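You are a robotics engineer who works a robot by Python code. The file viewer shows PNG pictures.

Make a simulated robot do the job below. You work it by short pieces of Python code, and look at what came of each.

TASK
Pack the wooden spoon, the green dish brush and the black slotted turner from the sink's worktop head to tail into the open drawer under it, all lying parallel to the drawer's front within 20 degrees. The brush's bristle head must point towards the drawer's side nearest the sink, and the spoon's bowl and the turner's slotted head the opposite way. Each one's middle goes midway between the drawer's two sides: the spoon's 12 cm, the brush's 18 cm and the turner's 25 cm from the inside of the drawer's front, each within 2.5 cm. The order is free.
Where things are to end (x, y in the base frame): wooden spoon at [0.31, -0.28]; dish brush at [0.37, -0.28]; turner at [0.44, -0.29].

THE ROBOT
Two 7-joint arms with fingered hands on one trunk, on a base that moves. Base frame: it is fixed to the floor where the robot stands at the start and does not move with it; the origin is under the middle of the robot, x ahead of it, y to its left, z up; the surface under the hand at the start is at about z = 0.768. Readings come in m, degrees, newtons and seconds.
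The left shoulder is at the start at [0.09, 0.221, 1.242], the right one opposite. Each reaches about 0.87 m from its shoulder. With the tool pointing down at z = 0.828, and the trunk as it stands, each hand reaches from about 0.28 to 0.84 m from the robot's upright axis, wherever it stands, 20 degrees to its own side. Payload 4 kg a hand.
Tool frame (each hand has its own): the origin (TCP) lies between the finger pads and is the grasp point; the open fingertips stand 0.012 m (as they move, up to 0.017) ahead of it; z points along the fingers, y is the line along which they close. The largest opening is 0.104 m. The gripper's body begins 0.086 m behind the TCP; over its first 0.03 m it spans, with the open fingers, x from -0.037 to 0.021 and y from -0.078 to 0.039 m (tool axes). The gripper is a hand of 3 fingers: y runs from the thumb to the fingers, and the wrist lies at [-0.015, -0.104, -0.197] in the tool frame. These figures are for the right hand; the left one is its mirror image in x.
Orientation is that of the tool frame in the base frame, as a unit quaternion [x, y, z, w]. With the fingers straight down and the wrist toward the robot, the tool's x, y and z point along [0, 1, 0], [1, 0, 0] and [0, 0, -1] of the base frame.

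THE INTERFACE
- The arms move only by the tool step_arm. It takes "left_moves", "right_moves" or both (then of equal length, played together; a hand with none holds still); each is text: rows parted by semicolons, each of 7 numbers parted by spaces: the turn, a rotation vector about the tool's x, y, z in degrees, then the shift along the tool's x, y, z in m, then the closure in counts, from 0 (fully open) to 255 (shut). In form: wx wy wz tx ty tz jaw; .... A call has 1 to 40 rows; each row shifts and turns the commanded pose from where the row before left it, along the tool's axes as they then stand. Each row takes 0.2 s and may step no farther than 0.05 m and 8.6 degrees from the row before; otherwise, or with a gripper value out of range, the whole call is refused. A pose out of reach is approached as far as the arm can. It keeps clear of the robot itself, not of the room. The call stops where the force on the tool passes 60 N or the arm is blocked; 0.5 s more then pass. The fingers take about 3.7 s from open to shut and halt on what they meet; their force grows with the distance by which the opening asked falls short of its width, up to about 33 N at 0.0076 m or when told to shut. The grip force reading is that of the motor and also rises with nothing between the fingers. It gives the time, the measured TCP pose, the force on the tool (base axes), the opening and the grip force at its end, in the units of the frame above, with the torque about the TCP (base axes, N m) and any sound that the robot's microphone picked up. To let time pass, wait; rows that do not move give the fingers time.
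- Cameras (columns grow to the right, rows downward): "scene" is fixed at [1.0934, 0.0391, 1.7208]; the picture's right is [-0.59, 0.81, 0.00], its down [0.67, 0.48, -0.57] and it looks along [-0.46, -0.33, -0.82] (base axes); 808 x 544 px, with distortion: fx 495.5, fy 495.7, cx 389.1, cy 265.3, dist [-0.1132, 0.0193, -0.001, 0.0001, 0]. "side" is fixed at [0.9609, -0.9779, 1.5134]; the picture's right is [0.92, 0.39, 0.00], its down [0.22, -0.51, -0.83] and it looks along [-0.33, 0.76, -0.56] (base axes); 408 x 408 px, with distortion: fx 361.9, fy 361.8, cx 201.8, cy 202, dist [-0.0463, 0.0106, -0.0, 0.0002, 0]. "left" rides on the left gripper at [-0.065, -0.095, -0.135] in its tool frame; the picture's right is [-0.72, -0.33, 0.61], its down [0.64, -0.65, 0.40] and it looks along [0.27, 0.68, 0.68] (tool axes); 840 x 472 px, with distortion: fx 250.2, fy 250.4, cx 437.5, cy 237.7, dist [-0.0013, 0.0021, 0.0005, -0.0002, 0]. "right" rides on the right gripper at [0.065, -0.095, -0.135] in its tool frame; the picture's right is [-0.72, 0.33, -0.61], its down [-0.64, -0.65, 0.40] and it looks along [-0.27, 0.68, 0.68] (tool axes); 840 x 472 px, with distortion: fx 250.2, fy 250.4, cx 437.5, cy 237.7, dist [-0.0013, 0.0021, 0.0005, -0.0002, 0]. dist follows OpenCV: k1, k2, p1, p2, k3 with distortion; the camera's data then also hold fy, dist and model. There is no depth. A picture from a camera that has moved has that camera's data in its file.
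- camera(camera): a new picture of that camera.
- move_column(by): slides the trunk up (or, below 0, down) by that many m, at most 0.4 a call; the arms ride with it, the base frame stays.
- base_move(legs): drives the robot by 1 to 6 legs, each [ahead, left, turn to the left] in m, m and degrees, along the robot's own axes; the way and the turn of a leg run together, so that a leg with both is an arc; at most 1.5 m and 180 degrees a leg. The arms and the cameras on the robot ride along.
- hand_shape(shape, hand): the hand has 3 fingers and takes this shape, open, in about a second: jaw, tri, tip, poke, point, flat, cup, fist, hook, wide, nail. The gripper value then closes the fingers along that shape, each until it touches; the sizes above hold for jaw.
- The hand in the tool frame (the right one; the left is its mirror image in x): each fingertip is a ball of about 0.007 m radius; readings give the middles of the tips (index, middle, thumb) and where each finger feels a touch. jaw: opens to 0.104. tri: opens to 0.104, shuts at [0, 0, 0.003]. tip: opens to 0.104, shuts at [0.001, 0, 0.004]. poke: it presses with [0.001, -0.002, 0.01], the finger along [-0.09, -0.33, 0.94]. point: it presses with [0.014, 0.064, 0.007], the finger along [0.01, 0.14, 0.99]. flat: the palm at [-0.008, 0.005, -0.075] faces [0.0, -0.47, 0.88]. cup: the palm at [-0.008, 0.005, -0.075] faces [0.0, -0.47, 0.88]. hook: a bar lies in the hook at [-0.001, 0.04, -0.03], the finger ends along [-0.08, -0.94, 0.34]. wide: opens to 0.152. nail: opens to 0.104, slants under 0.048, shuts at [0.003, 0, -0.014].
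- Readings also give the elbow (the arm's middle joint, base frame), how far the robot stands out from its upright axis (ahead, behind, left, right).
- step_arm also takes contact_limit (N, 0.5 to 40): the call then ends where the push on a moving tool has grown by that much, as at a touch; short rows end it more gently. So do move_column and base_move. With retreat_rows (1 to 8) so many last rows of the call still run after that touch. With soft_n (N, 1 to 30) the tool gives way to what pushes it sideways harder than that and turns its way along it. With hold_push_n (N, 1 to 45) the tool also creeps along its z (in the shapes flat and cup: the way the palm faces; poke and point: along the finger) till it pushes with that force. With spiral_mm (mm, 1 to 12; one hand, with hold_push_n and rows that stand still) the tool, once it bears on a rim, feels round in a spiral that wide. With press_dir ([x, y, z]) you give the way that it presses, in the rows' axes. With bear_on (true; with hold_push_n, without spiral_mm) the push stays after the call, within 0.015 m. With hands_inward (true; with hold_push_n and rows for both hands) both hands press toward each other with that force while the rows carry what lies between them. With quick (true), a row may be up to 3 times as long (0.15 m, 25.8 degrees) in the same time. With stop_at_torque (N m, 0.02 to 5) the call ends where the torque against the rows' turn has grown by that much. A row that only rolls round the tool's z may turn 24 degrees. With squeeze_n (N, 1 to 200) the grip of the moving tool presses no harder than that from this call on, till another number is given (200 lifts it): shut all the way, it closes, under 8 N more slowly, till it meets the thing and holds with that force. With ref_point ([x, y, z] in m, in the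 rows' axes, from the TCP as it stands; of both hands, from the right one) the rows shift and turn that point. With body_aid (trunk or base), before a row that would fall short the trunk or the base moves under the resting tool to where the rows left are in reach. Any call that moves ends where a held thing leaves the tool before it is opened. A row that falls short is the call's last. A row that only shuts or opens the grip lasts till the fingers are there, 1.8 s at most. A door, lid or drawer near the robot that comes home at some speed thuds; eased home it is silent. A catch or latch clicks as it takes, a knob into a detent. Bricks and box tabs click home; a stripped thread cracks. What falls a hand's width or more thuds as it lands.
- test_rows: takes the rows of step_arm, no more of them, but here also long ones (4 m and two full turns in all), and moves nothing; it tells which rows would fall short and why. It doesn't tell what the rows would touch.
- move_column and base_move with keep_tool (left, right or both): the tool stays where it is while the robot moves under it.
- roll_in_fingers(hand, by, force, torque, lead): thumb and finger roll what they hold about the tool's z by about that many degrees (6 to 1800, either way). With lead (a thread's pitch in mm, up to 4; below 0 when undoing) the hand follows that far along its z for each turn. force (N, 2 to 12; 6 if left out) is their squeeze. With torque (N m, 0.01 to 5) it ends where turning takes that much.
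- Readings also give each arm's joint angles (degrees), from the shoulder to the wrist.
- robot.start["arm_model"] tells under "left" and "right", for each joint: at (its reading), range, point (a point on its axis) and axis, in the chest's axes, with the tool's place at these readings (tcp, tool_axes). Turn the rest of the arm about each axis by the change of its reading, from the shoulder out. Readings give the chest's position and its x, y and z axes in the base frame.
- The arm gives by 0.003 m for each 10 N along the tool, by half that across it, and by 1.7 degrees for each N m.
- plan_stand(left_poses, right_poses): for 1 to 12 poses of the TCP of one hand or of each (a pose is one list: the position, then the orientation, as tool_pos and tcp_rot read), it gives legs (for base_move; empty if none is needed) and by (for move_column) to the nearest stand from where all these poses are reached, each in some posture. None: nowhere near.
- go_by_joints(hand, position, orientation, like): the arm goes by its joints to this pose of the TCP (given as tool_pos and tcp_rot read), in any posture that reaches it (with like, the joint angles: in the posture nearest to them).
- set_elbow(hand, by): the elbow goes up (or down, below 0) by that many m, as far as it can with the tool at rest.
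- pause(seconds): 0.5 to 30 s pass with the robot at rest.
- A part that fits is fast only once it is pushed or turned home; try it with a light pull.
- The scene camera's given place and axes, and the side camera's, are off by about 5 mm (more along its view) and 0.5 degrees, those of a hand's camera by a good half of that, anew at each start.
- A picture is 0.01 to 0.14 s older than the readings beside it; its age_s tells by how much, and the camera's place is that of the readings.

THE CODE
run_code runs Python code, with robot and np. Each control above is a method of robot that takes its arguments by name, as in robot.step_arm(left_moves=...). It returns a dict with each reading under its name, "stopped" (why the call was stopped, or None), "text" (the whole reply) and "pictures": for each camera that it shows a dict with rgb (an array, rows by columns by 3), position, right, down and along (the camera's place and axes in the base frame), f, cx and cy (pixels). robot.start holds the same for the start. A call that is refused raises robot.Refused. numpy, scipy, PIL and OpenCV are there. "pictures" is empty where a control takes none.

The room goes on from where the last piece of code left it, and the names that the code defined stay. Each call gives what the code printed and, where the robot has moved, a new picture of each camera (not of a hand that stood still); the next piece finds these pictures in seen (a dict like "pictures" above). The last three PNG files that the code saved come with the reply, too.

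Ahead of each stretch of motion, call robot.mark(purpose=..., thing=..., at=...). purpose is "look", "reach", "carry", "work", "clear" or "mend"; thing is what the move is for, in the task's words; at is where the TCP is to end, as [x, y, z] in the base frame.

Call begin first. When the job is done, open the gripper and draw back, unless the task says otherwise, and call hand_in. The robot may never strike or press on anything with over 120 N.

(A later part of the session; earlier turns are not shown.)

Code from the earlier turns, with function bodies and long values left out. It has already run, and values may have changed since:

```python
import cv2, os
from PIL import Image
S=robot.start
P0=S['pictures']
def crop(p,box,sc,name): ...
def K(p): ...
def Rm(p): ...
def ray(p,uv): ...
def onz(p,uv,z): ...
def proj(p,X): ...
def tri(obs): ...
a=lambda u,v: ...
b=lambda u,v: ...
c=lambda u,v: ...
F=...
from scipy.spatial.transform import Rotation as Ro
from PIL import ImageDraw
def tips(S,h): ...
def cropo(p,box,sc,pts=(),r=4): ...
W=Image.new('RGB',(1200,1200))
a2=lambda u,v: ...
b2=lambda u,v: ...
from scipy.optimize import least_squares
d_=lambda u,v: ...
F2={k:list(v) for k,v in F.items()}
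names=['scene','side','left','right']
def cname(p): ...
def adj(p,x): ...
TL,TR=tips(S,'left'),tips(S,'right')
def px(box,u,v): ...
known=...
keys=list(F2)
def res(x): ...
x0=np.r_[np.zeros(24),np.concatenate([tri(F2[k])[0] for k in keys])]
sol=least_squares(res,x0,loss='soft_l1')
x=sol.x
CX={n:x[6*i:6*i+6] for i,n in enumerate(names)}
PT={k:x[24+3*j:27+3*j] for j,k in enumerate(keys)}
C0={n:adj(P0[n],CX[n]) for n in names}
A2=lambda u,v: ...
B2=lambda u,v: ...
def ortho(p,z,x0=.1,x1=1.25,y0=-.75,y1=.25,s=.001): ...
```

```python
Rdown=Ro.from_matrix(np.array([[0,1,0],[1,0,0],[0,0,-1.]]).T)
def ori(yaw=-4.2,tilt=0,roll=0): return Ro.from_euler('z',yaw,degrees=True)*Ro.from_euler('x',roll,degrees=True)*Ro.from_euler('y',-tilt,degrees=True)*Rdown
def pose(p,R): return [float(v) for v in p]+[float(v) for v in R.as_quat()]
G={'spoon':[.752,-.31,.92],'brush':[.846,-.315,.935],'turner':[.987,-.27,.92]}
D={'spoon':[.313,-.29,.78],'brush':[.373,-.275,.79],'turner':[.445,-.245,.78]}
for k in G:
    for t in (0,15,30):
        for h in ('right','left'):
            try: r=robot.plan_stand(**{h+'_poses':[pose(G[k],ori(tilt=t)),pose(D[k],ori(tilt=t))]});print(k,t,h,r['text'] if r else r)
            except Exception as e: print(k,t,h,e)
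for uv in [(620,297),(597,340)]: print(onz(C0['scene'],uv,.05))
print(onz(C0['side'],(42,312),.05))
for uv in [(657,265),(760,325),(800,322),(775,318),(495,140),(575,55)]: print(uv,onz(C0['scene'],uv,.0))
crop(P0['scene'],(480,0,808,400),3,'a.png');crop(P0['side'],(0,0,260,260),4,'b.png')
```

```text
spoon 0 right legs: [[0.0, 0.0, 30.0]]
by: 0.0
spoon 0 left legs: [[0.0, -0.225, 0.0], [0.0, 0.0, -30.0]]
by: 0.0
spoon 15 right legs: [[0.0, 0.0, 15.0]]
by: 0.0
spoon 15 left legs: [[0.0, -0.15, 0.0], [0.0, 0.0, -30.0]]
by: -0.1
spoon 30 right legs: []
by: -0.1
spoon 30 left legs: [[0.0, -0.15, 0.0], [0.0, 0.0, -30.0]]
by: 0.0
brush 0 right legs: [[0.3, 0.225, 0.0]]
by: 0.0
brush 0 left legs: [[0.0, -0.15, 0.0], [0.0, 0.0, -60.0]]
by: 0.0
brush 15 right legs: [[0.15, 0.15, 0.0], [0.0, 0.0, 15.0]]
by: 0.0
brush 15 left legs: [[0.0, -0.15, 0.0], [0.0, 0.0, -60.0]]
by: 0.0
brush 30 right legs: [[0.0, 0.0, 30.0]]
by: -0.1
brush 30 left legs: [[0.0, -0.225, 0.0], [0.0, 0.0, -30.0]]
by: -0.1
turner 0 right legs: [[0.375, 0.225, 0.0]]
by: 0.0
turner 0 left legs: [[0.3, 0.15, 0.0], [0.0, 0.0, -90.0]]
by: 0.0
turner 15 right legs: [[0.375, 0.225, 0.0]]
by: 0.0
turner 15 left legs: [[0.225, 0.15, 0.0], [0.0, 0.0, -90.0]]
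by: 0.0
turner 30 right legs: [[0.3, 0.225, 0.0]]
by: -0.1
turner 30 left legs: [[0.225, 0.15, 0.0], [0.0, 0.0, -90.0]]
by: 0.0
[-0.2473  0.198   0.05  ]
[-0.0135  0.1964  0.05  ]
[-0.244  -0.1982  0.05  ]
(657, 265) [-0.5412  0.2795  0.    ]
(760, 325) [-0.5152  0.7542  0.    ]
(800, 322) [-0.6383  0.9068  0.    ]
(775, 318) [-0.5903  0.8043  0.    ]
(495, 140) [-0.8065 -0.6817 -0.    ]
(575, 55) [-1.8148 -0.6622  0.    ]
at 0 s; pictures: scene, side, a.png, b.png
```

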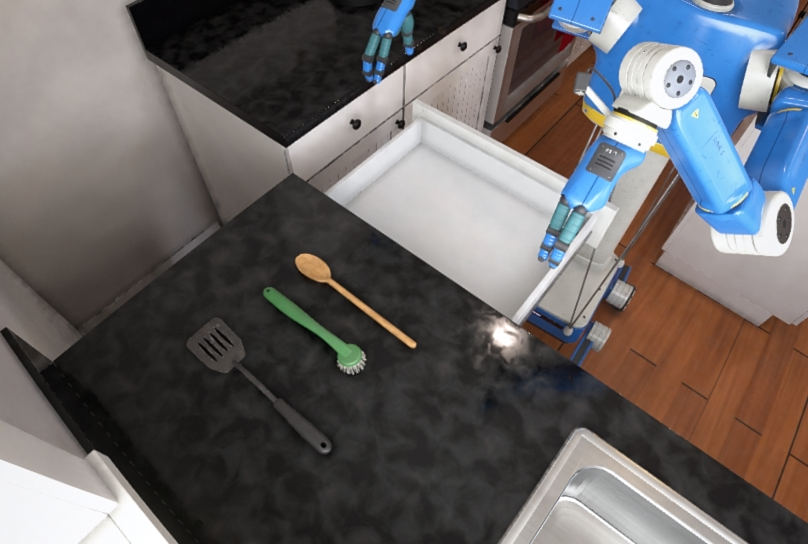

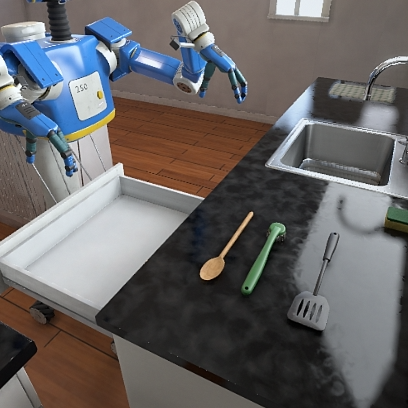

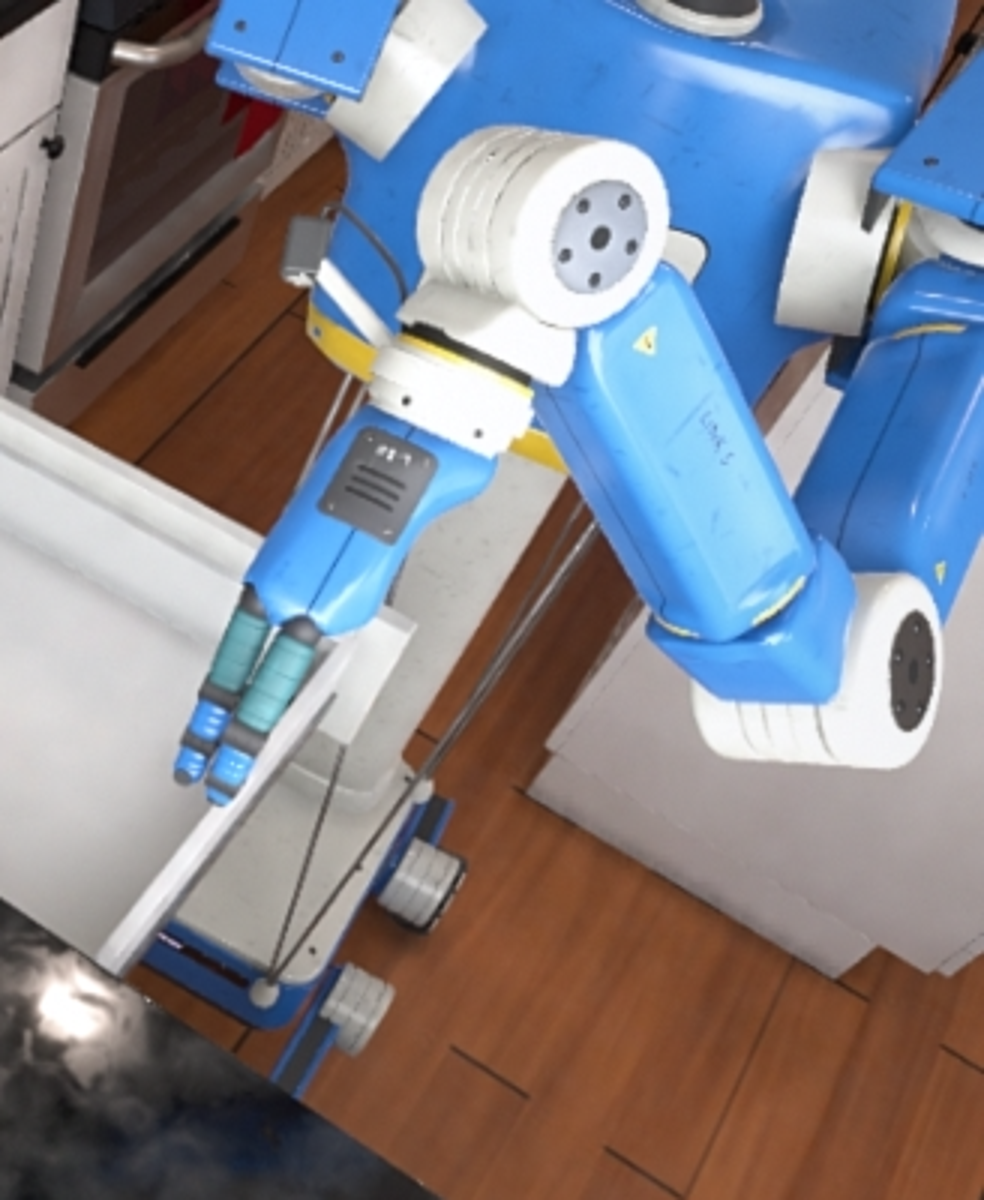

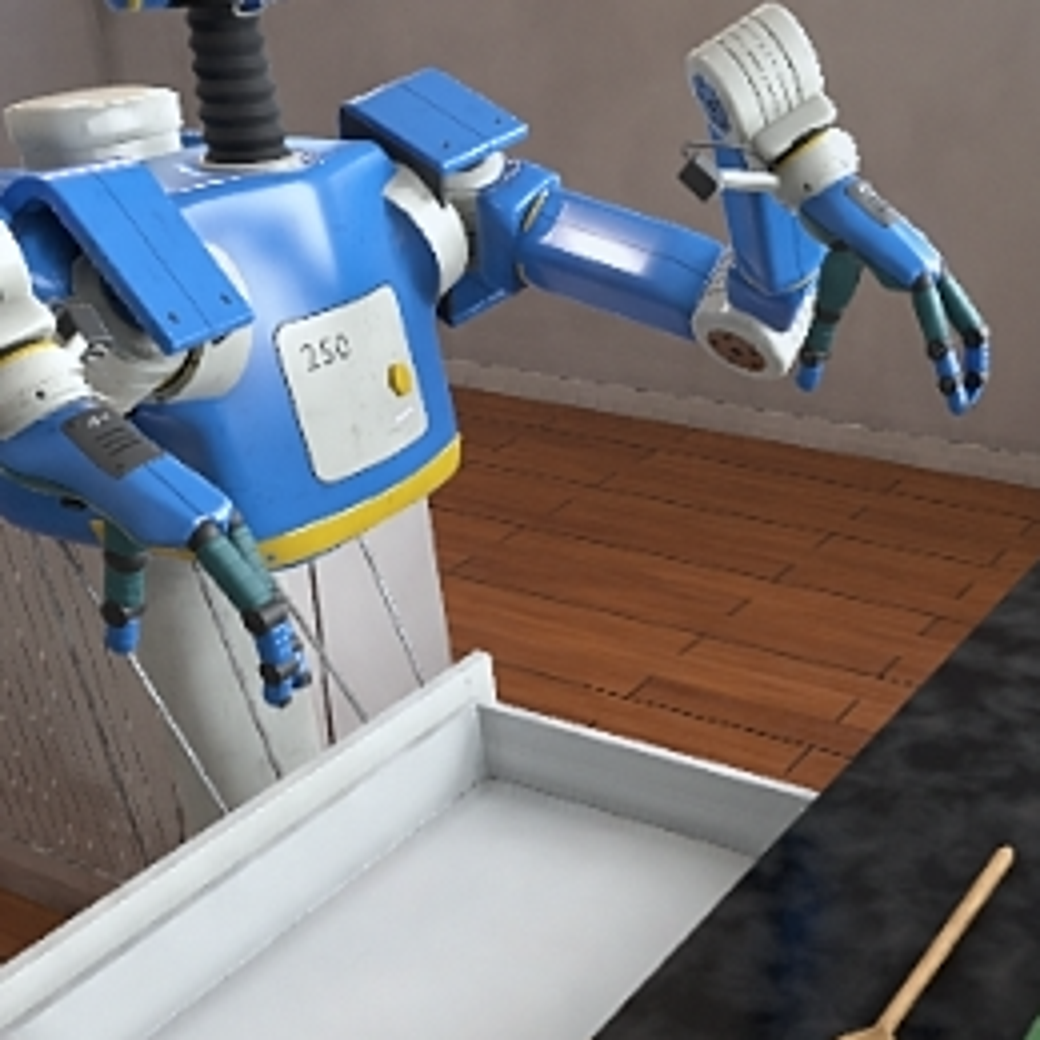

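```python
A3=lambda u,v:(C0['scene'],(480+(u+.5)/3-.5,(v+.5)/3-.5));B3=lambda u,v:(C0['side'],((u+.5)/4-.5,(v+.5)/4-.5))
print('screw',tri([A3(316,330),B3(271,558)]),tri([A3(316,330),B3(97,527)]))
def ony(p,uv,y):
    o,d=ray(p,uv); return o+d*(y-o[1])/d[1]
def onx(p,uv,x):
    o,d=ray(p,uv); return o+d*(x-o[0])/d[0]
for y in (.1,.14,.17): print(y,'rod foot',ony(*A3(264,992),y),ony(*A3(422,790),y),'rod top',ony(*A3(595,520),y),ony(*B3(362,540),y),ony(*B3(425,680),y),'col',ony(*A3(560,480),y))
print('tap',[onx(C0['side'],(367,100),x) for x in (.9,.95,1.0,1.05)], onz(C0['side'],(405,165),.915))
print('sink',onz(C0['side'],(266,165),.915),onz(C0['side'],(303,118),.915))
print('cab',[onx(C0['left'],uv,.66) for uv in [(600,362),(440,425),(457,408),(438,418)]],onz(C0['left'],(600,362),0.1),onz(C0['left'],(400,450),0.1))
ps=[pose(G[k],ori()) for k in G]+[pose(D[k],ori()) for k in G]
print(robot.plan_stand(right_poses=ps))
AM=S['arm_model']['right']
def fk(q):
    R=np.eye(3);t=np.zeros(3);pts=[]
    for i in range(7):
        p=np.array(AM['point'][i]);ax=np.array(AM['axis'][i]);pts.append(R@p+t)
        Ri=Ro.from_rotvec(ax/np.linalg.norm(ax)*np.radians(q[i]-AM['at'][i])).as_matrix()
        t=t+R@(p-Ri@p);R=R@Ri
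    return R@AM['tcp']+t,R@np.array(AM['tool_axes']).T,pts
lo,hi=np.array(AM['range']).T
def ik(p,R,base,q0,dz=0):
    Rb=Ro.from_euler('z',base[2],degrees=True);cp=np.array([base[0]+.003,base[1]-.005,1.2266+dz])
    pl=Rb.inv().apply(np.array(p)-cp);Rl=(Rb.inv()*R).as_matrix()
    def f(q):
        a,b,_=fk(q);return np.r_[(a-pl)*1000,Ro.from_matrix(b@Rl.T).as_rotvec()*300,(q-q0)*.01, (np.abs(q-(lo+hi)/2)/((hi-lo)/2))**4*.5]
    s=least_squares(f,np.clip(q0,lo+.1,hi-.1),bounds=(lo,hi));return s.x,np.linalg.norm(s.fun[:6]),Rb.apply(fk(s.x)[2][3])+cp
for base in [(.3,.225,0),(.28,.21,0),(.33,.25,0)]:
    q=np.array(AM['at']);print(base)
    for k in ['spoon','brush','turner']:
        for P in (G[k],D[k]):
            q,e,el=ik(P,ori(),base,q);print(' ',k,np.round(q),round(e,1),el)
```

```text
screw (array([ 0.1195, -0.1372,  1.0292]), [2.2, 2.2]) (array([-0.0028, -0.1639,  1.0046]), [49.3, 49.3])
0.1 rod foot [-0.3097  0.1    -0.4534] [0.1549 0.1    0.6765] rod top [0.1478 0.1    1.0025] [0.0114 0.1    0.9313] [0.0629 0.1    0.781 ] col [-1.0507  0.1     0.1318]
0.14 rod foot [-1.2215  0.14   -1.8675] [-0.4549  0.14   -0.0028] rod top [-0.4665  0.14    0.5351] [-0.0238  0.14    0.9096] [0.0296 0.14   0.7537] col [-2.4444  0.14   -0.9017]
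0.17 rod foot [-1.9054  0.17   -2.928 ] [-0.9122  0.17   -0.5122] rod top [-0.9273  0.17    0.1846] [-0.0503  0.17    0.8934] [0.0046 0.17   0.7333] col [-3.4896  0.17   -1.6769]
tap [array([ 0.9   , -2.7568,  2.0325]), array([ 0.95  , -1.3184,  1.6146]), array([1.    , 0.1201, 1.1967]), array([1.05  , 1.5585, 0.7788])] [1.1884 0.358  0.915 ]
sink [0.7271 0.1554 0.915 ] [0.7668 0.6776 0.915 ]
cab [array([0.66  , 0.0447, 0.0487]), array([0.66  , 0.4827, 0.584 ]), array([0.66  , 0.3617, 0.6516]), array([0.66  , 0.4183, 0.6692])] [0.6543 0.0397 0.1   ] [0.751  1.1431 0.1   ]
{'stopped': None, 'text': 'legs: [[0.375, 0.225, 0.0]]\nby: 0.0', 'legs': [[0.375, 0.225, 0.0]], 'by': 0.0, 'pictures': {}}
(0.3, 0.225, 0)
  spoon [-48. 125.  -1. 103. -31.  -1. 153.] 0.0 [ 0.4469 -0.2793  1.3661]
  spoon [-58. 100. -53. 109. -91. -55. 171.] 0.0 [ 0.3068 -0.3147  1.2825]
  brush [-66. 144.   9.  84.  49.  11.  91.] 0.1 [ 0.5418 -0.2256  1.3655]
  brush [-62. 105. -42. 117.  97.  50. -13.] 0.0 [ 0.3347 -0.3145  1.3   ]
  turner [-66. 147.  22.  82. 146.  -5.  -4.] 91.4 [ 0.5575 -0.2089  1.3697]
  turner [-61. 103. -29. 122. 112.  39. -27.] 0.0 [ 0.3294 -0.3156  1.2922]
(0.28, 0.21, 0)
  spoon [ 104.  102. -147.  100.  -62.    7.  172.] 25.5 [ 0.4201 -0.3172  1.3335]
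  spoon [  23.   99. -142.  112.  -84.  -67.  169.] 0.0 [ 0.362  -0.3376  1.2563]
  brush [ 103.   85. -147.   87.  -48.    8.  172.] 6.2 [ 0.5071 -0.2858  1.3457]
  brush [  36.  105. -144.  120.  -81.  -56.  164.] 0.0 [ 0.3598 -0.3325  1.291 ]
  turner [  88.   62. -130.   57.  -39.   18.  172.] 0.0 [ 0.6118 -0.2218  1.2826]
  turner [  39.  104. -135.  125.  -66.  -48.  153.] 0.0 [ 0.3711 -0.3331  1.2867]
(0.33, 0.25, 0)
  spoon [-25. 118. -23. 104. -40.   2. 155.] 0.0 [ 0.4381 -0.2688  1.3568]
  spoon [-27. 100. -91. 105. -90. -64. 172.] 12.4 [ 0.357  -0.2951  1.2623]
  brush [ 103.   96. -145.   91.  -58.   11.  172.] 0.0 [ 0.5005 -0.2692  1.339 ]
  brush [-29. 105. -82. 112. -88. -57. 172.] 2.6 [ 0.3749 -0.2925  1.2898]
  turner [  30.   46.    5.   66. -135.   68.  172.] 0.0 [ 0.5765 -0.1939  1.0611]
  turner [ -49.    3.   48.  118. -111.   65.  125.] 0.0 [0.1582 0.0111 1.0075]
at 0 s; pictures: scene, side
```

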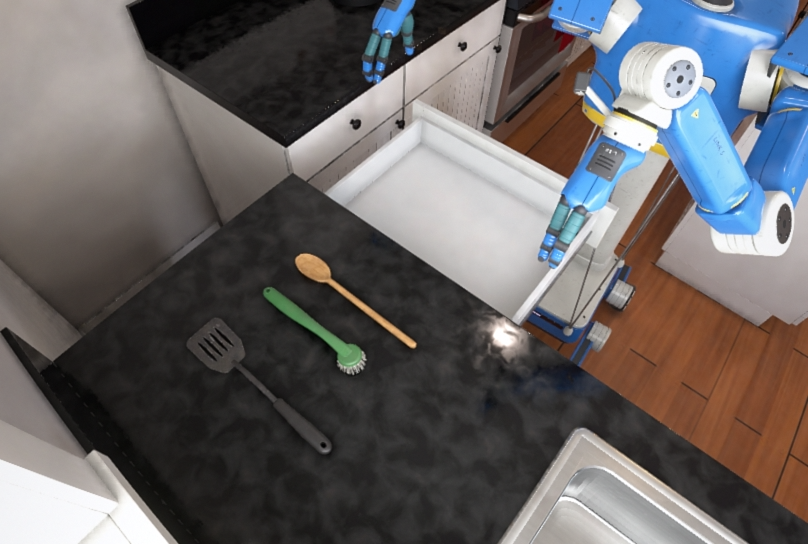

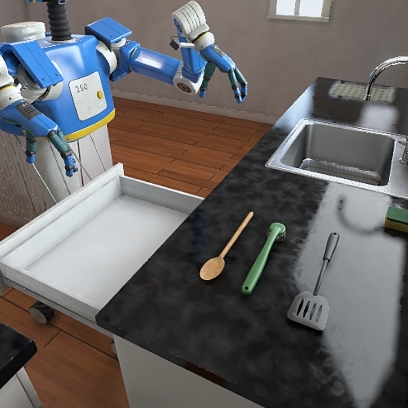

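```python
rng=np.random.default_rng(0)
def margin(q): return np.minimum(q-lo,hi-q).min()
def ik2(p,R,base,q0,dz=0,w=.003):
    Rb=Ro.from_euler('z',base[2],degrees=True);cp=np.array([base[0]+.003,base[1]-.005,1.2266+dz])
    pl=Rb.inv().apply(np.array(p)-cp);Rl=(Rb.inv()*R).as_matrix()
    def f(q):
        a,b,_=fk(q);return np.r_[(a-pl)*1000,Ro.from_matrix(b@Rl.T).as_rotvec()*300,(q-q0)*w, (np.abs(q-(lo+hi)/2)/((hi-lo)/2))**2*2]
    s=least_squares(f,np.clip(q0,lo+.1,hi-.1),bounds=(lo,hi),max_nfev=60);return s.x,np.linalg.norm(s.fun[:6]),Rb.apply(fk(s.x)[2][3])+cp
for base in [(.3,.23,0)]:
  for q00 in ([30,80,-50,100,100,-20,0],[30,80,-50,100,-70,20,160]):
    q=np.array(q00,float);print(base)
    for k in ['spoon','brush','turner']:
        for P in (np.array(G[k])+[0,0,.1],G[k],np.array(D[k])+[0,0,.2],D[k]):
            q,e,el=ik2(P,ori(),base,q);print(' ',k,np.round(q),round(e,1),el)
print('tap',[ony(C0['side'],(367,100),y) for y in (.3,.37,.45)],ony(C0['side'],(393,61),.37))
```

```text
(0.3, 0.23, 0)
  spoon [ 41. 120. -68. 110. 104. -24.   9.] 0.0 [ 0.3634 -0.2881  1.3661]
  spoon [ 13. 109. -51. 106.  82. -14.  27.] 0.0 [ 0.3959 -0.3057  1.3178]
  spoon [ -19.  135. -110.  126.   72.   71.    7.] 0.0 [ 0.3949 -0.2439  1.4331]
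  spoon [-23. 102. -93. 109.  91.  61.  -8.] 0.0 [ 0.338  -0.3151  1.2706]
  brush [ 10.  92. -11.  91.  86. -52.  11.] 0.0 [ 0.4195 -0.3157  1.2388]
  brush [ 10.  84. -20.  89.  78. -43.  11.] 0.0 [ 0.4251 -0.3129  1.1918]
  brush [ -16.  145. -102.  134.   74.   61.   11.] 0.0 [ 0.4043 -0.2079  1.4685]
  brush [-17. 107. -90. 117.  96.  54. -12.] 0.0 [ 0.3551 -0.3119  1.2952]
  turner [ 52.  71. -42.  66.  77. -57.   8.] 0.0 [ 0.561  -0.2636  1.2037]
  turner [ 41.  61. -33.  60.  68. -51.   5.] 0.0 [ 0.5626 -0.2462  1.1384]
  turner [-13. 147. -90. 142.  85.  50.   8.] 9.0 [ 0.4057 -0.198   1.4766]
  turner [-11. 107. -83. 123. 109.  45. -23.] 0.0 [ 0.3631 -0.3127  1.2921]
(0.3, 0.23, 0)
  spoon [-17. 137. -29. 108.  15.  10. 115.] 0.0 [ 0.4324 -0.2299  1.4402]
  spoon [-48. 124.  -1. 102.  55.   0.  66.] 0.0 [ 0.4443 -0.2763  1.3635]
  spoon [ -20.  135. -109.  126.   72.   71.    7.] 0.0 [ 0.3959 -0.2443  1.4324]
  spoon [-23. 102. -93. 109.  91.  61.  -8.] 0.0 [ 0.338  -0.3151  1.2706]
  brush [ 10.  92. -11.  91.  86. -52.  11.] 0.0 [ 0.4195 -0.3157  1.2388]
  brush [ 10.  84. -20.  89.  78. -43.  11.] 0.0 [ 0.4251 -0.3129  1.1918]
  brush [ -16.  145. -102.  134.   74.   61.   11.] 0.0 [ 0.4043 -0.2079  1.4685]
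  brush [-17. 107. -90. 117.  96.  54. -12.] 0.0 [ 0.3551 -0.3119  1.2952]
  turner [ 52.  71. -42.  66.  77. -57.   8.] 0.0 [ 0.561  -0.2636  1.2037]
  turner [ 41.  61. -33.  60.  68. -51.   5.] 0.0 [ 0.5626 -0.2462  1.1384]
  turner [-13. 147. -90. 142.  85.  50.   8.] 9.0 [ 0.4057 -0.198   1.4766]
  turner [-11. 107. -83. 123. 109.  45. -23.] 0.0 [ 0.3631 -0.3127  1.2921]
tap [array([1.0063, 0.3   , 1.1444]), array([1.0087, 0.37  , 1.1241]), array([1.0115, 0.45  , 1.1009])] [1.0571 0.37   1.2591]
at 0 s; pictures: none, as the robot has not moved
```

```python
robot.mark(purpose='reach',thing='wooden spoon',at=[.752,-.305,.925])
r=robot.base_move(legs=[[0.04,0.225,0],[0.26,0,0]])
print(r['text'])
```

```text
t: 3.9
left_tool_pos: [0.9161, 0.2097, 1.194]
left_tcp_rot: [0.707, 0.707, -0.001, -0.002]
left_ft_force: [0.0, -0.5, -0.4]
left_ft_torque: [0.02, 0.01, 0.05]
left_opening: 0.1038
left_finger_force: 0.0
left_shape: jaw
left_fingertips: [[-0.0061, 0.0576, 0.0037], [0.0108, 0.0591, 0.0036], [0.0002, -0.0592, 0.0023]]
left_joint angles: [74.1, 15.3, -25.8, 90.6, 28.9, -115.5, 48.2]
left_elbow: [0.7116, 0.4408, 1.1756]
right_tool_pos: [0.6944, -0.2464, 1.1537]
right_tcp_rot: [0.708, 0.706, 0.001, -0.002]
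right_ft_force: [-0.3, -0.1, 0.6]
right_ft_torque: [0.0, 0.01, 0.0]
right_opening: 0.1037
right_finger_force: 0.0
right_shape: jaw
right_fingertips: [[0.0051, 0.0577, 0.0033], [-0.0111, 0.0589, 0.004], [0.0008, -0.059, 0.0021]]
right_joint angles: [36.0, 146.9, -53.3, 124.4, -40.7, 29.9, 167.2]
right_elbow: [0.2915, -0.1977, 1.4618]
trunk travel left (down, up): [-0.642, 0.298]
robot x, y, heading: [0.3016, 0.224, 0.2]
stands out: [0.687, 0.344, 0.306, 0.532]
chest position: [0.306, 0.2232, 1.2271]
chest axes: [[1.0, -0.0014, -0.0018], [0.0014, 1.0, 0.0017], [0.0018, -0.0017, 1.0]]
at 4 s; pictures: scene, right, left, side
```

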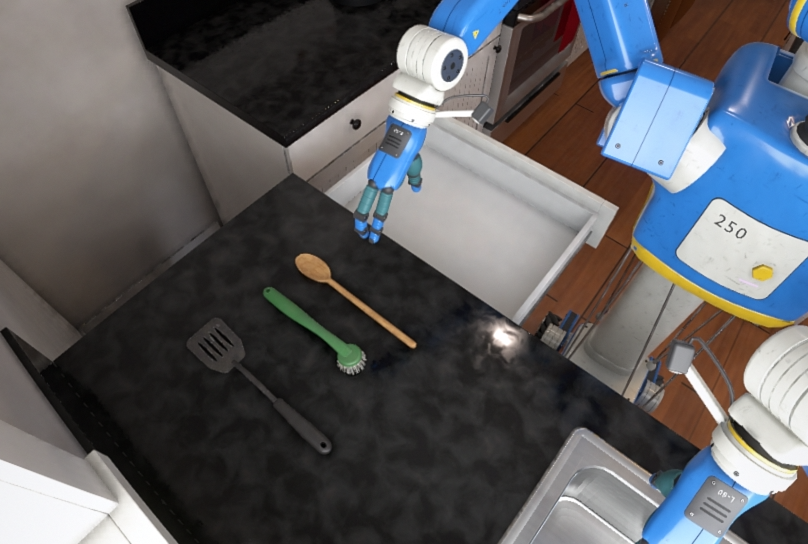

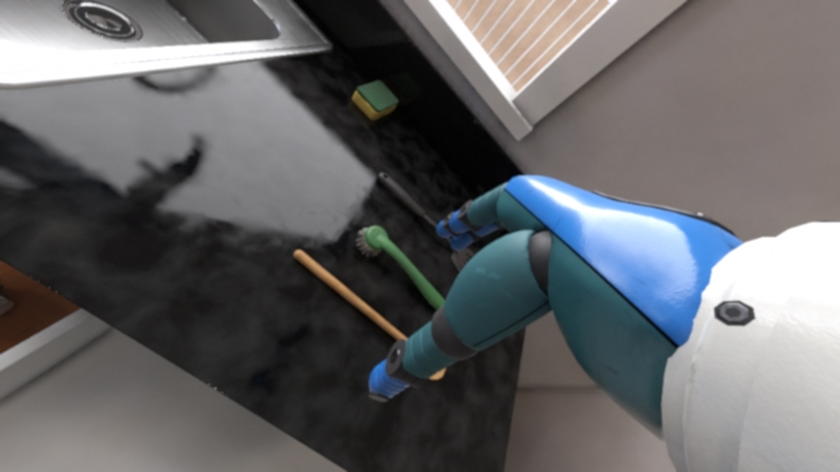

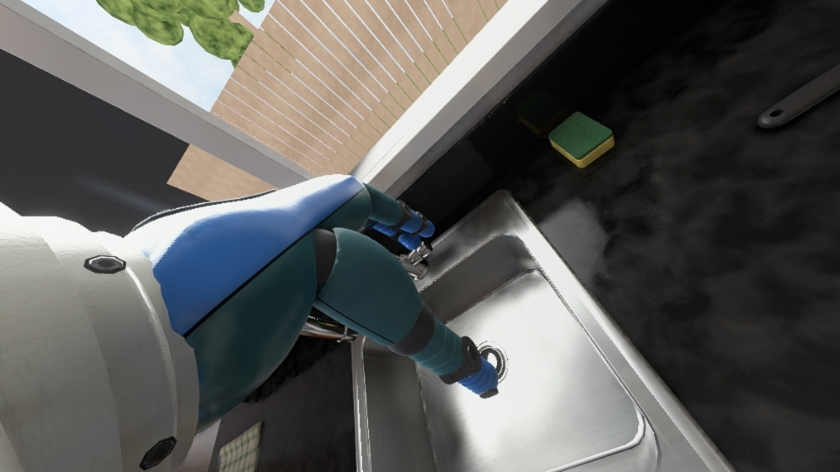

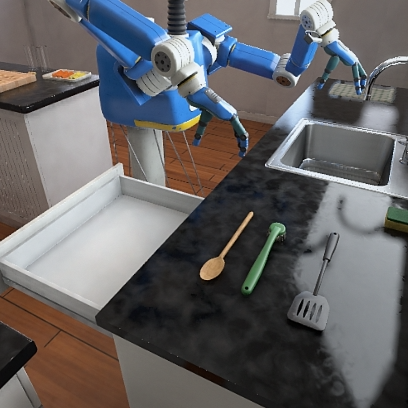

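```python
last=r;P1=dict(seen)
def cur(): return np.array(last['right_tool_pos']),Ro.from_quat(last['right_tcp_rot'])
def mkrows(poses,jaws,start=None):
    p,R=start or cur();out=[]
    if np.isscalar(jaws): jaws=[jaws]*len(poses)
    for (p2,R2),j in zip(poses,jaws):
        w=(R.inv()*R2).as_rotvec(degrees=True);t=R.inv().apply(np.array(p2)-p)
        out.append(' '.join('%.3f'%v for v in w)+' '+' '.join('%.5f'%v for v in t)+' %d'%j);p,R=np.array(p2),R2
    return '; '.join(out)
way=[]
for k in ['spoon','brush','turner']:
    g=np.array(G[k]);d=np.array(D[k])
    way+=[[g[0],g[1],.99],g,[g[0],g[1],.99],[d[0]+.03,d[1],.97],d,[d[0]+.03,d[1],.96]]
t=robot.test_rows(right_moves=mkrows([(w,ori()) for w in way[:12]],0));print(t['text'])
t=robot.test_rows(right_moves=mkrows([(w,ori()) for w in way[:5]+way[11:]],0));print(t['text'])
Cr=adj(P1['right'],np.zeros(6))
cropo(Cr,(270,150,500,400),4,list(PT.values())).save('a.png')
cropo(adj(P1['scene'],CX['scene']),(340,160,440,260),8,tips(last,'right')).save('b.png')
cropo(adj(P1['side'],CX['side']),(170,90,270,190),8,tips(last,'right')).save('c.png')
```

```text
right hand would fall short: row 4 (row 4: joint 2 at its end (1 is at the shoulder); short by 0.201 m and 0.0 degrees; another posture of the arm reaches the last pose; with body_aid the robot looks for a place from which the rows are in reach)
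right fingertips at the last pose, as now bent (base frame): [[0.461, -0.273, 0.958], [0.461, -0.29, 0.957], [0.344, -0.271, 0.959]]
right hand would fall short: row 4, 7, 8, 9, 10 (row 4: joint 2 at its end (1 is at the shoulder); short by 0.201 m and 0.0 degrees; another posture of the arm reaches the last pose; with body_aid the robot looks for a place from which the rows are in reach)
right fingertips at the last pose, as now bent (base frame): [[0.533, -0.243, 0.958], [0.533, -0.26, 0.957], [0.416, -0.24, 0.959]]
at 4 s; pictures: scene, side, a.png, b.png, c.png
```

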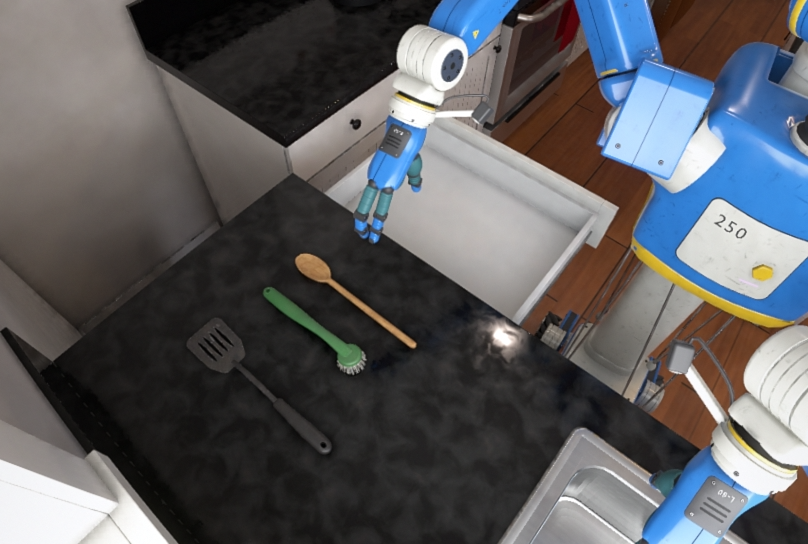

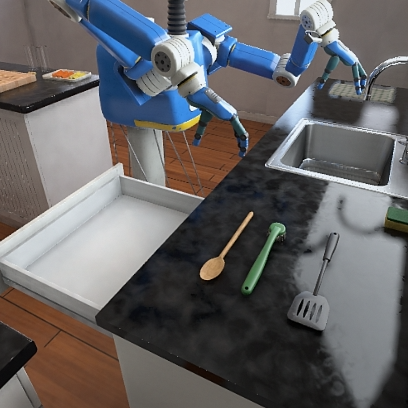

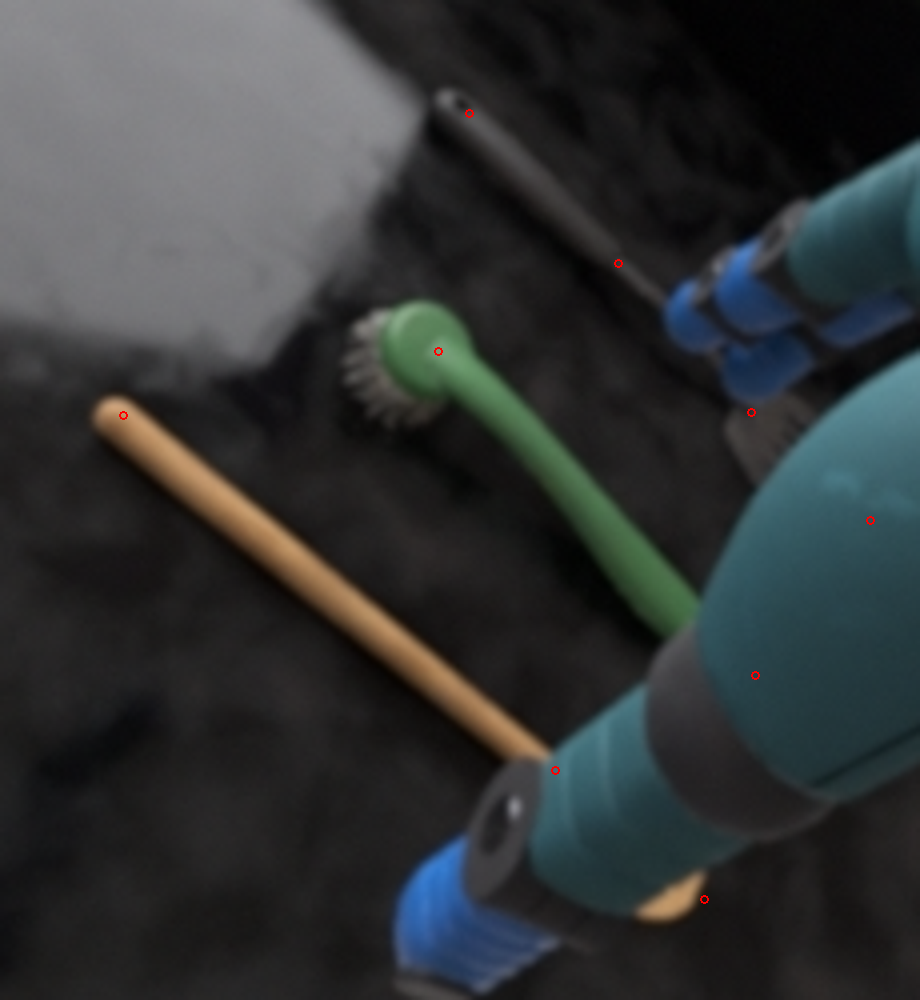

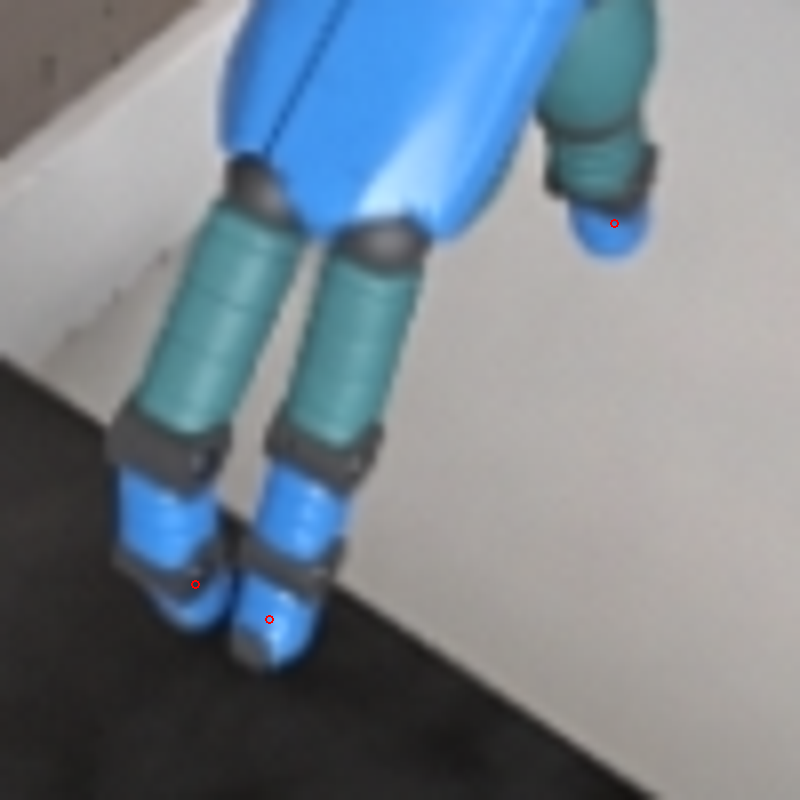

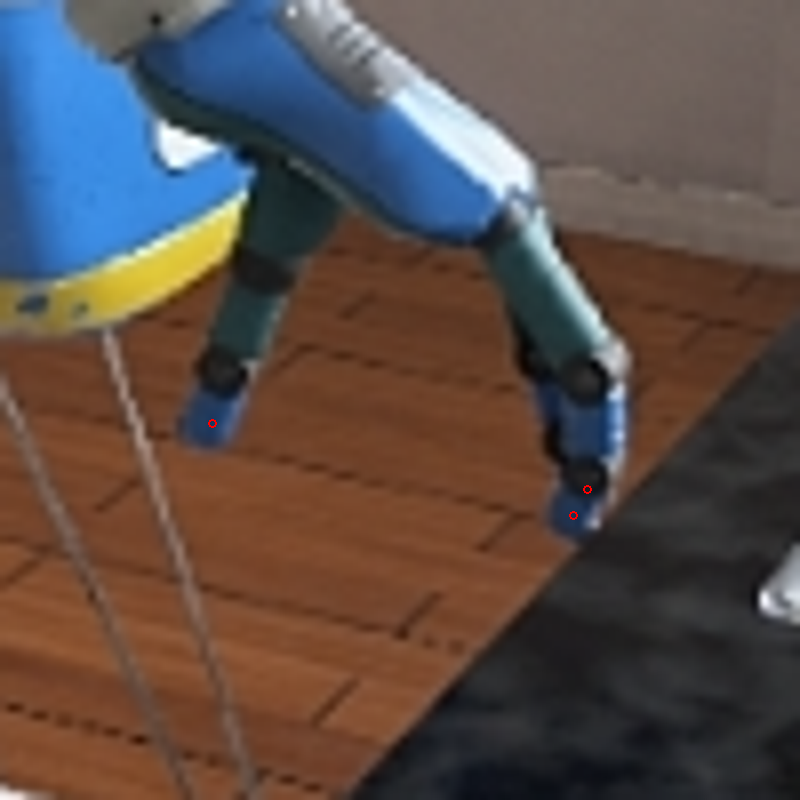

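```python
base=(.303,.228,.1)
cp=np.array([base[0]+.003,base[1]-.005,1.2266])
qn=np.array(last['right_joint angles'])
print(fk(qn)[0]+cp,cur()[0])
for q00 in ([41,120,-68,110,104,-24,9],[10,110,-30,108,85,-30,20],[20,125,-55,108,80,-10,40],[30,130,-70,108,80,-5,40]):
    q,e,el=ik2([.752,-.305,1.02],ori(),base,np.array(q00,float),w=.1);print(np.round(q),e,el)
    for s in np.linspace(0,1,6):
        p,R,_=fk(qn+(q-qn)*s);print('   ',p+cp,np.round((Ro.from_matrix(R)*ori().inv()).as_rotvec(degrees=True)))
```

```text
[ 0.6919 -0.2451  1.1572] [ 0.6944 -0.2464  1.1537]
[ 40. 121. -68. 112. 102. -23.  11.] 0.03733784554872166 [ 0.3646 -0.2883  1.3692]
    [ 0.6919 -0.2451  1.1572] [-0. -0.  4.]
    [ 0.7449 -0.2308  1.1695] [  5. -15.  10.]
    [ 0.7862 -0.2578  1.1737] [  3. -26.   7.]
    [ 0.8008 -0.3021  1.1453] [ -2. -26.  -1.]
    [ 0.7853 -0.3264  1.0853] [ -4. -15.  -5.]
    [ 0.7511 -0.3058  1.02  ] [ 0.  0. -0.]
[ 19. 123. -50. 111. 110. -18.   8.] 0.47768283396436395 [ 0.3774 -0.2782  1.3888]
    [ 0.6919 -0.2451  1.1572] [-0. -0.  4.]
    [ 0.7443 -0.2238  1.1647] [  5. -13.  11.]
    [ 0.7873 -0.2438  1.1657] [  3. -22.   9.]
    [ 0.8039 -0.286   1.1384] [ -2. -23.   2.]
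    [ 0.788  -0.3154  1.0822] [ -4. -13.  -2.]
    [ 0.7513 -0.3056  1.0199] [-0.  0. -0.]
[ 29. 122. -59. 112. 105. -21.  10.] 0.5440531368071205 [ 0.3703 -0.2838  1.3785]
    [ 0.6919 -0.2451  1.1572] [-0. -0.  4.]
    [ 0.7447 -0.227   1.1669] [  5. -14.  11.]
    [ 0.787  -0.2501  1.1695] [  3. -24.   8.]
    [ 0.8027 -0.2932  1.1419] [ -2. -24.   1.]
    [ 0.7869 -0.3204  1.084 ] [ -4. -14.  -4.]
    [ 0.7512 -0.3055  1.0199] [-0. -0. -0.]
[ 39. 121. -66. 112. 102. -23.  11.] 0.4567738732151744 [ 0.3654 -0.2877  1.3706]
    [ 0.6919 -0.2451  1.1572] [-0. -0.  4.]
    [ 0.7448 -0.2301  1.169 ] [  5. -15.  10.]
    [ 0.7863 -0.2562  1.1728] [  3. -25.   7.]
    [ 0.8011 -0.3002  1.1447] [ -2. -25.  -0.]
    [ 0.7856 -0.325   1.0851] [ -4. -15.  -4.]
    [ 0.7511 -0.3056  1.0199] [-0. -0. -0.]
at 4 s; pictures: none, as the robot has not moved
```

```python
robot.mark(purpose='reach',thing='wooden spoon',at=[.752,-.305,.925])
last=robot.go_by_joints(hand='right',position=[.752,-.305,1.04],orientation=[float(v) for v in ori().as_quat()],like=[29,124,-59,112,100,-21,14])
def show(r,h='right'):
    print('stopped',r['stopped'])
    print('\n'.join(l for l in r['text'].split('\n') if not l.startswith(('left','chest axes','stands','robot x'))))
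show(last)
t=robot.test_rows(right_moves=mkrows([(w,ori()) for w in way[:12]],0));print(t['text'])
t=robot.test_rows(right_moves=mkrows([(w,ori()) for w in way[:5]+way[11:]],0));print(t['text'])
```

```text
stopped None
t: 8.2
right_tool_pos: [0.7527, -0.3049, 1.0402]
right_tcp_rot: [0.734, 0.679, 0.001, -0.001]
right_ft_force: [0.4, -1.2, 0.3]
right_ft_torque: [0.03, -0.02, 0.01]
right_opening: 0.1037
right_finger_force: 0.0
right_shape: jaw
right_fingertips: [[0.0051, 0.0577, 0.0033], [-0.0111, 0.0589, 0.004], [0.0008, -0.059, 0.0021]]
right_joint angles: [32.7, 124.4, -59.2, 112.6, 109.1, -23.4, 7.5]
right_elbow: [0.3628, -0.2746, 1.3888]
trunk travel left (down, up): [-0.642, 0.298]
chest position: [0.3065, 0.2227, 1.2272]
right hand would fall short: row 4, 5, 6, 7 (row 4: joint 2, 5 at its end (1 is at the shoulder); short by 0.204 m and 0.0 degrees; another posture of the arm reaches the last pose; with body_aid the robot looks for a place from which the rows are in reach)
right fingertips at the last pose, as now bent (base frame): [[0.46, -0.275, 0.957], [0.46, -0.292, 0.956], [0.343, -0.273, 0.958]]
right hand would fall short: row 4, 5, 6, 7, 8, 9, 10 (row 4: joint 2, 5 at its end (1 is at the shoulder); short by 0.204 m and 0.0 degrees; another posture of the arm reaches the last pose; with body_aid the robot looks for a place from which the rows are in reach)
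right fingertips at the last pose, as now bent (base frame): [[0.532, -0.245, 0.957], [0.532, -0.262, 0.956], [0.415, -0.242, 0.958]]
at 8 s; pictures: scene, right, side
```

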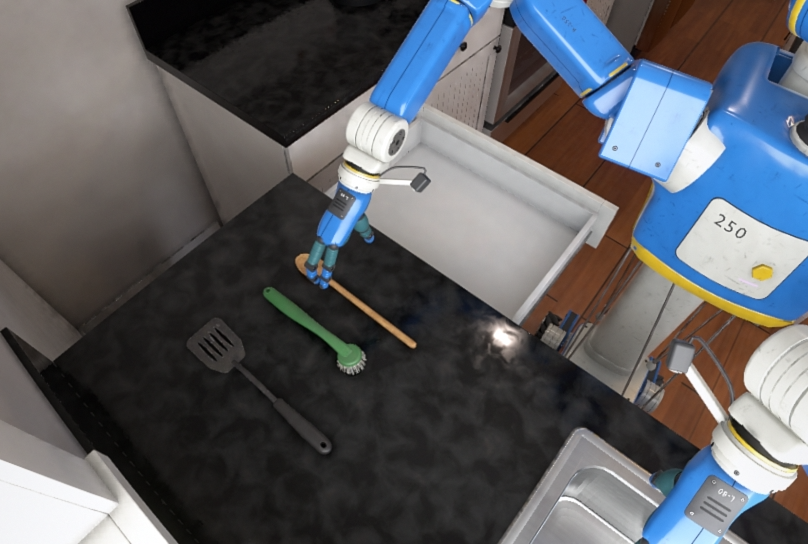

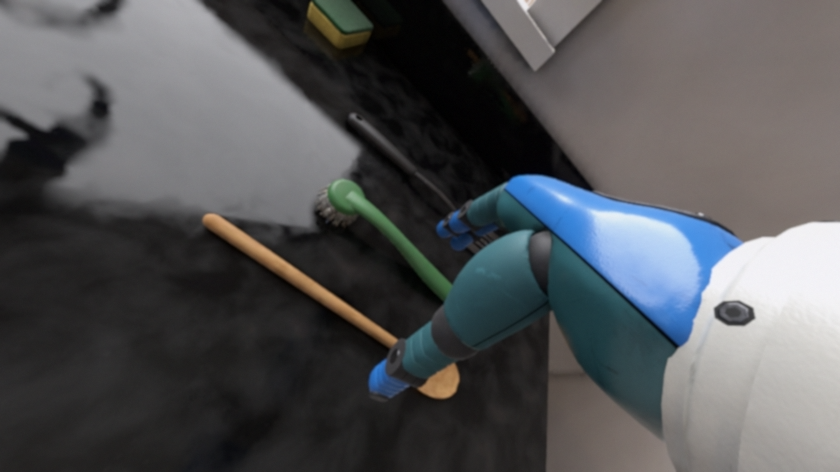

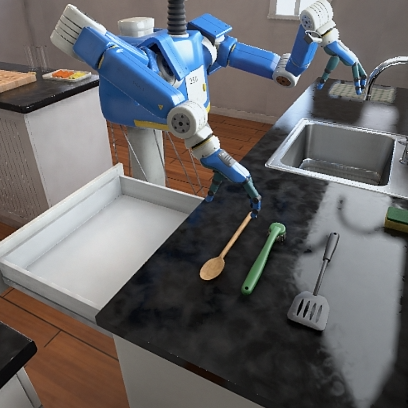

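```python
P2=dict(seen)
for yy in (-.34,-.37,-.40,-.43):
    w=[[.752,-.305,.925],[.752,-.305,.96],[.65,yy+.02,.97],[.55,yy,.965],[.45,yy+.01,.94],[.35,-.31,.88],[.313,-.29,.78],[.33,-.3,.86],[.45,yy+.01,.94],[.55,yy,.965],[.68,yy+.02,.99],[.846,-.315,1.0],G['brush'],[.98,-.27,.99],G['turner']]
    t=robot.test_rows(right_moves=mkrows([(p,ori()) for p in w],0));print(yy,t['text'].split('\n')[0])
Cr=adj(P2['right'],np.zeros(6))
cropo(Cr,(180,90,500,410),3,list(PT.values())).save('a.png')
ortho(Cr,.917,.65,1.05,-.5,-.1,.0004).save('b.png')
ortho(C0['scene'],.917,.65,1.05,-.5,-.1,.0004).save('c.png')
```

```text
-0.34 right hand would fall short: row 5, 6, 7, 8, 9, 10 (row 5: joint 2, 5 at its end (1 is at the shoulder); short by 0.069 m and 0.0 degrees; another posture of the arm reaches the last pose; with body_aid the robot looks for a place from which the rows are in reach)
-0.37 right hand would fall short: row 5, 6, 7, 8, 9, 10 (row 5: joint 2, 5 at its end (1 is at the shoulder); short by 0.054 m and 0.0 degrees; another posture of the arm reaches the last pose; with body_aid the robot looks for a place from which the rows are in reach)
-0.4 right hand would fall short: row 5, 6, 7, 8, 9 (row 5: joint 2, 5 at its end (1 is at the shoulder); short by 0.035 m and 0.0 degrees; another posture of the arm reaches the last pose; with body_aid the robot looks for a place from which the rows are in reach)
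-0.43 right hand would fall short: row 5, 6, 7, 8, 9 (row 5: joint 2, 5 at its end (1 is at the shoulder); short by 0.013 m and 0.0 degrees; another posture of the arm reaches the last pose; with body_aid the robot looks for a place from which the rows are in reach)
at 8 s; pictures: scene, side, a.png, b.png, c.png
```

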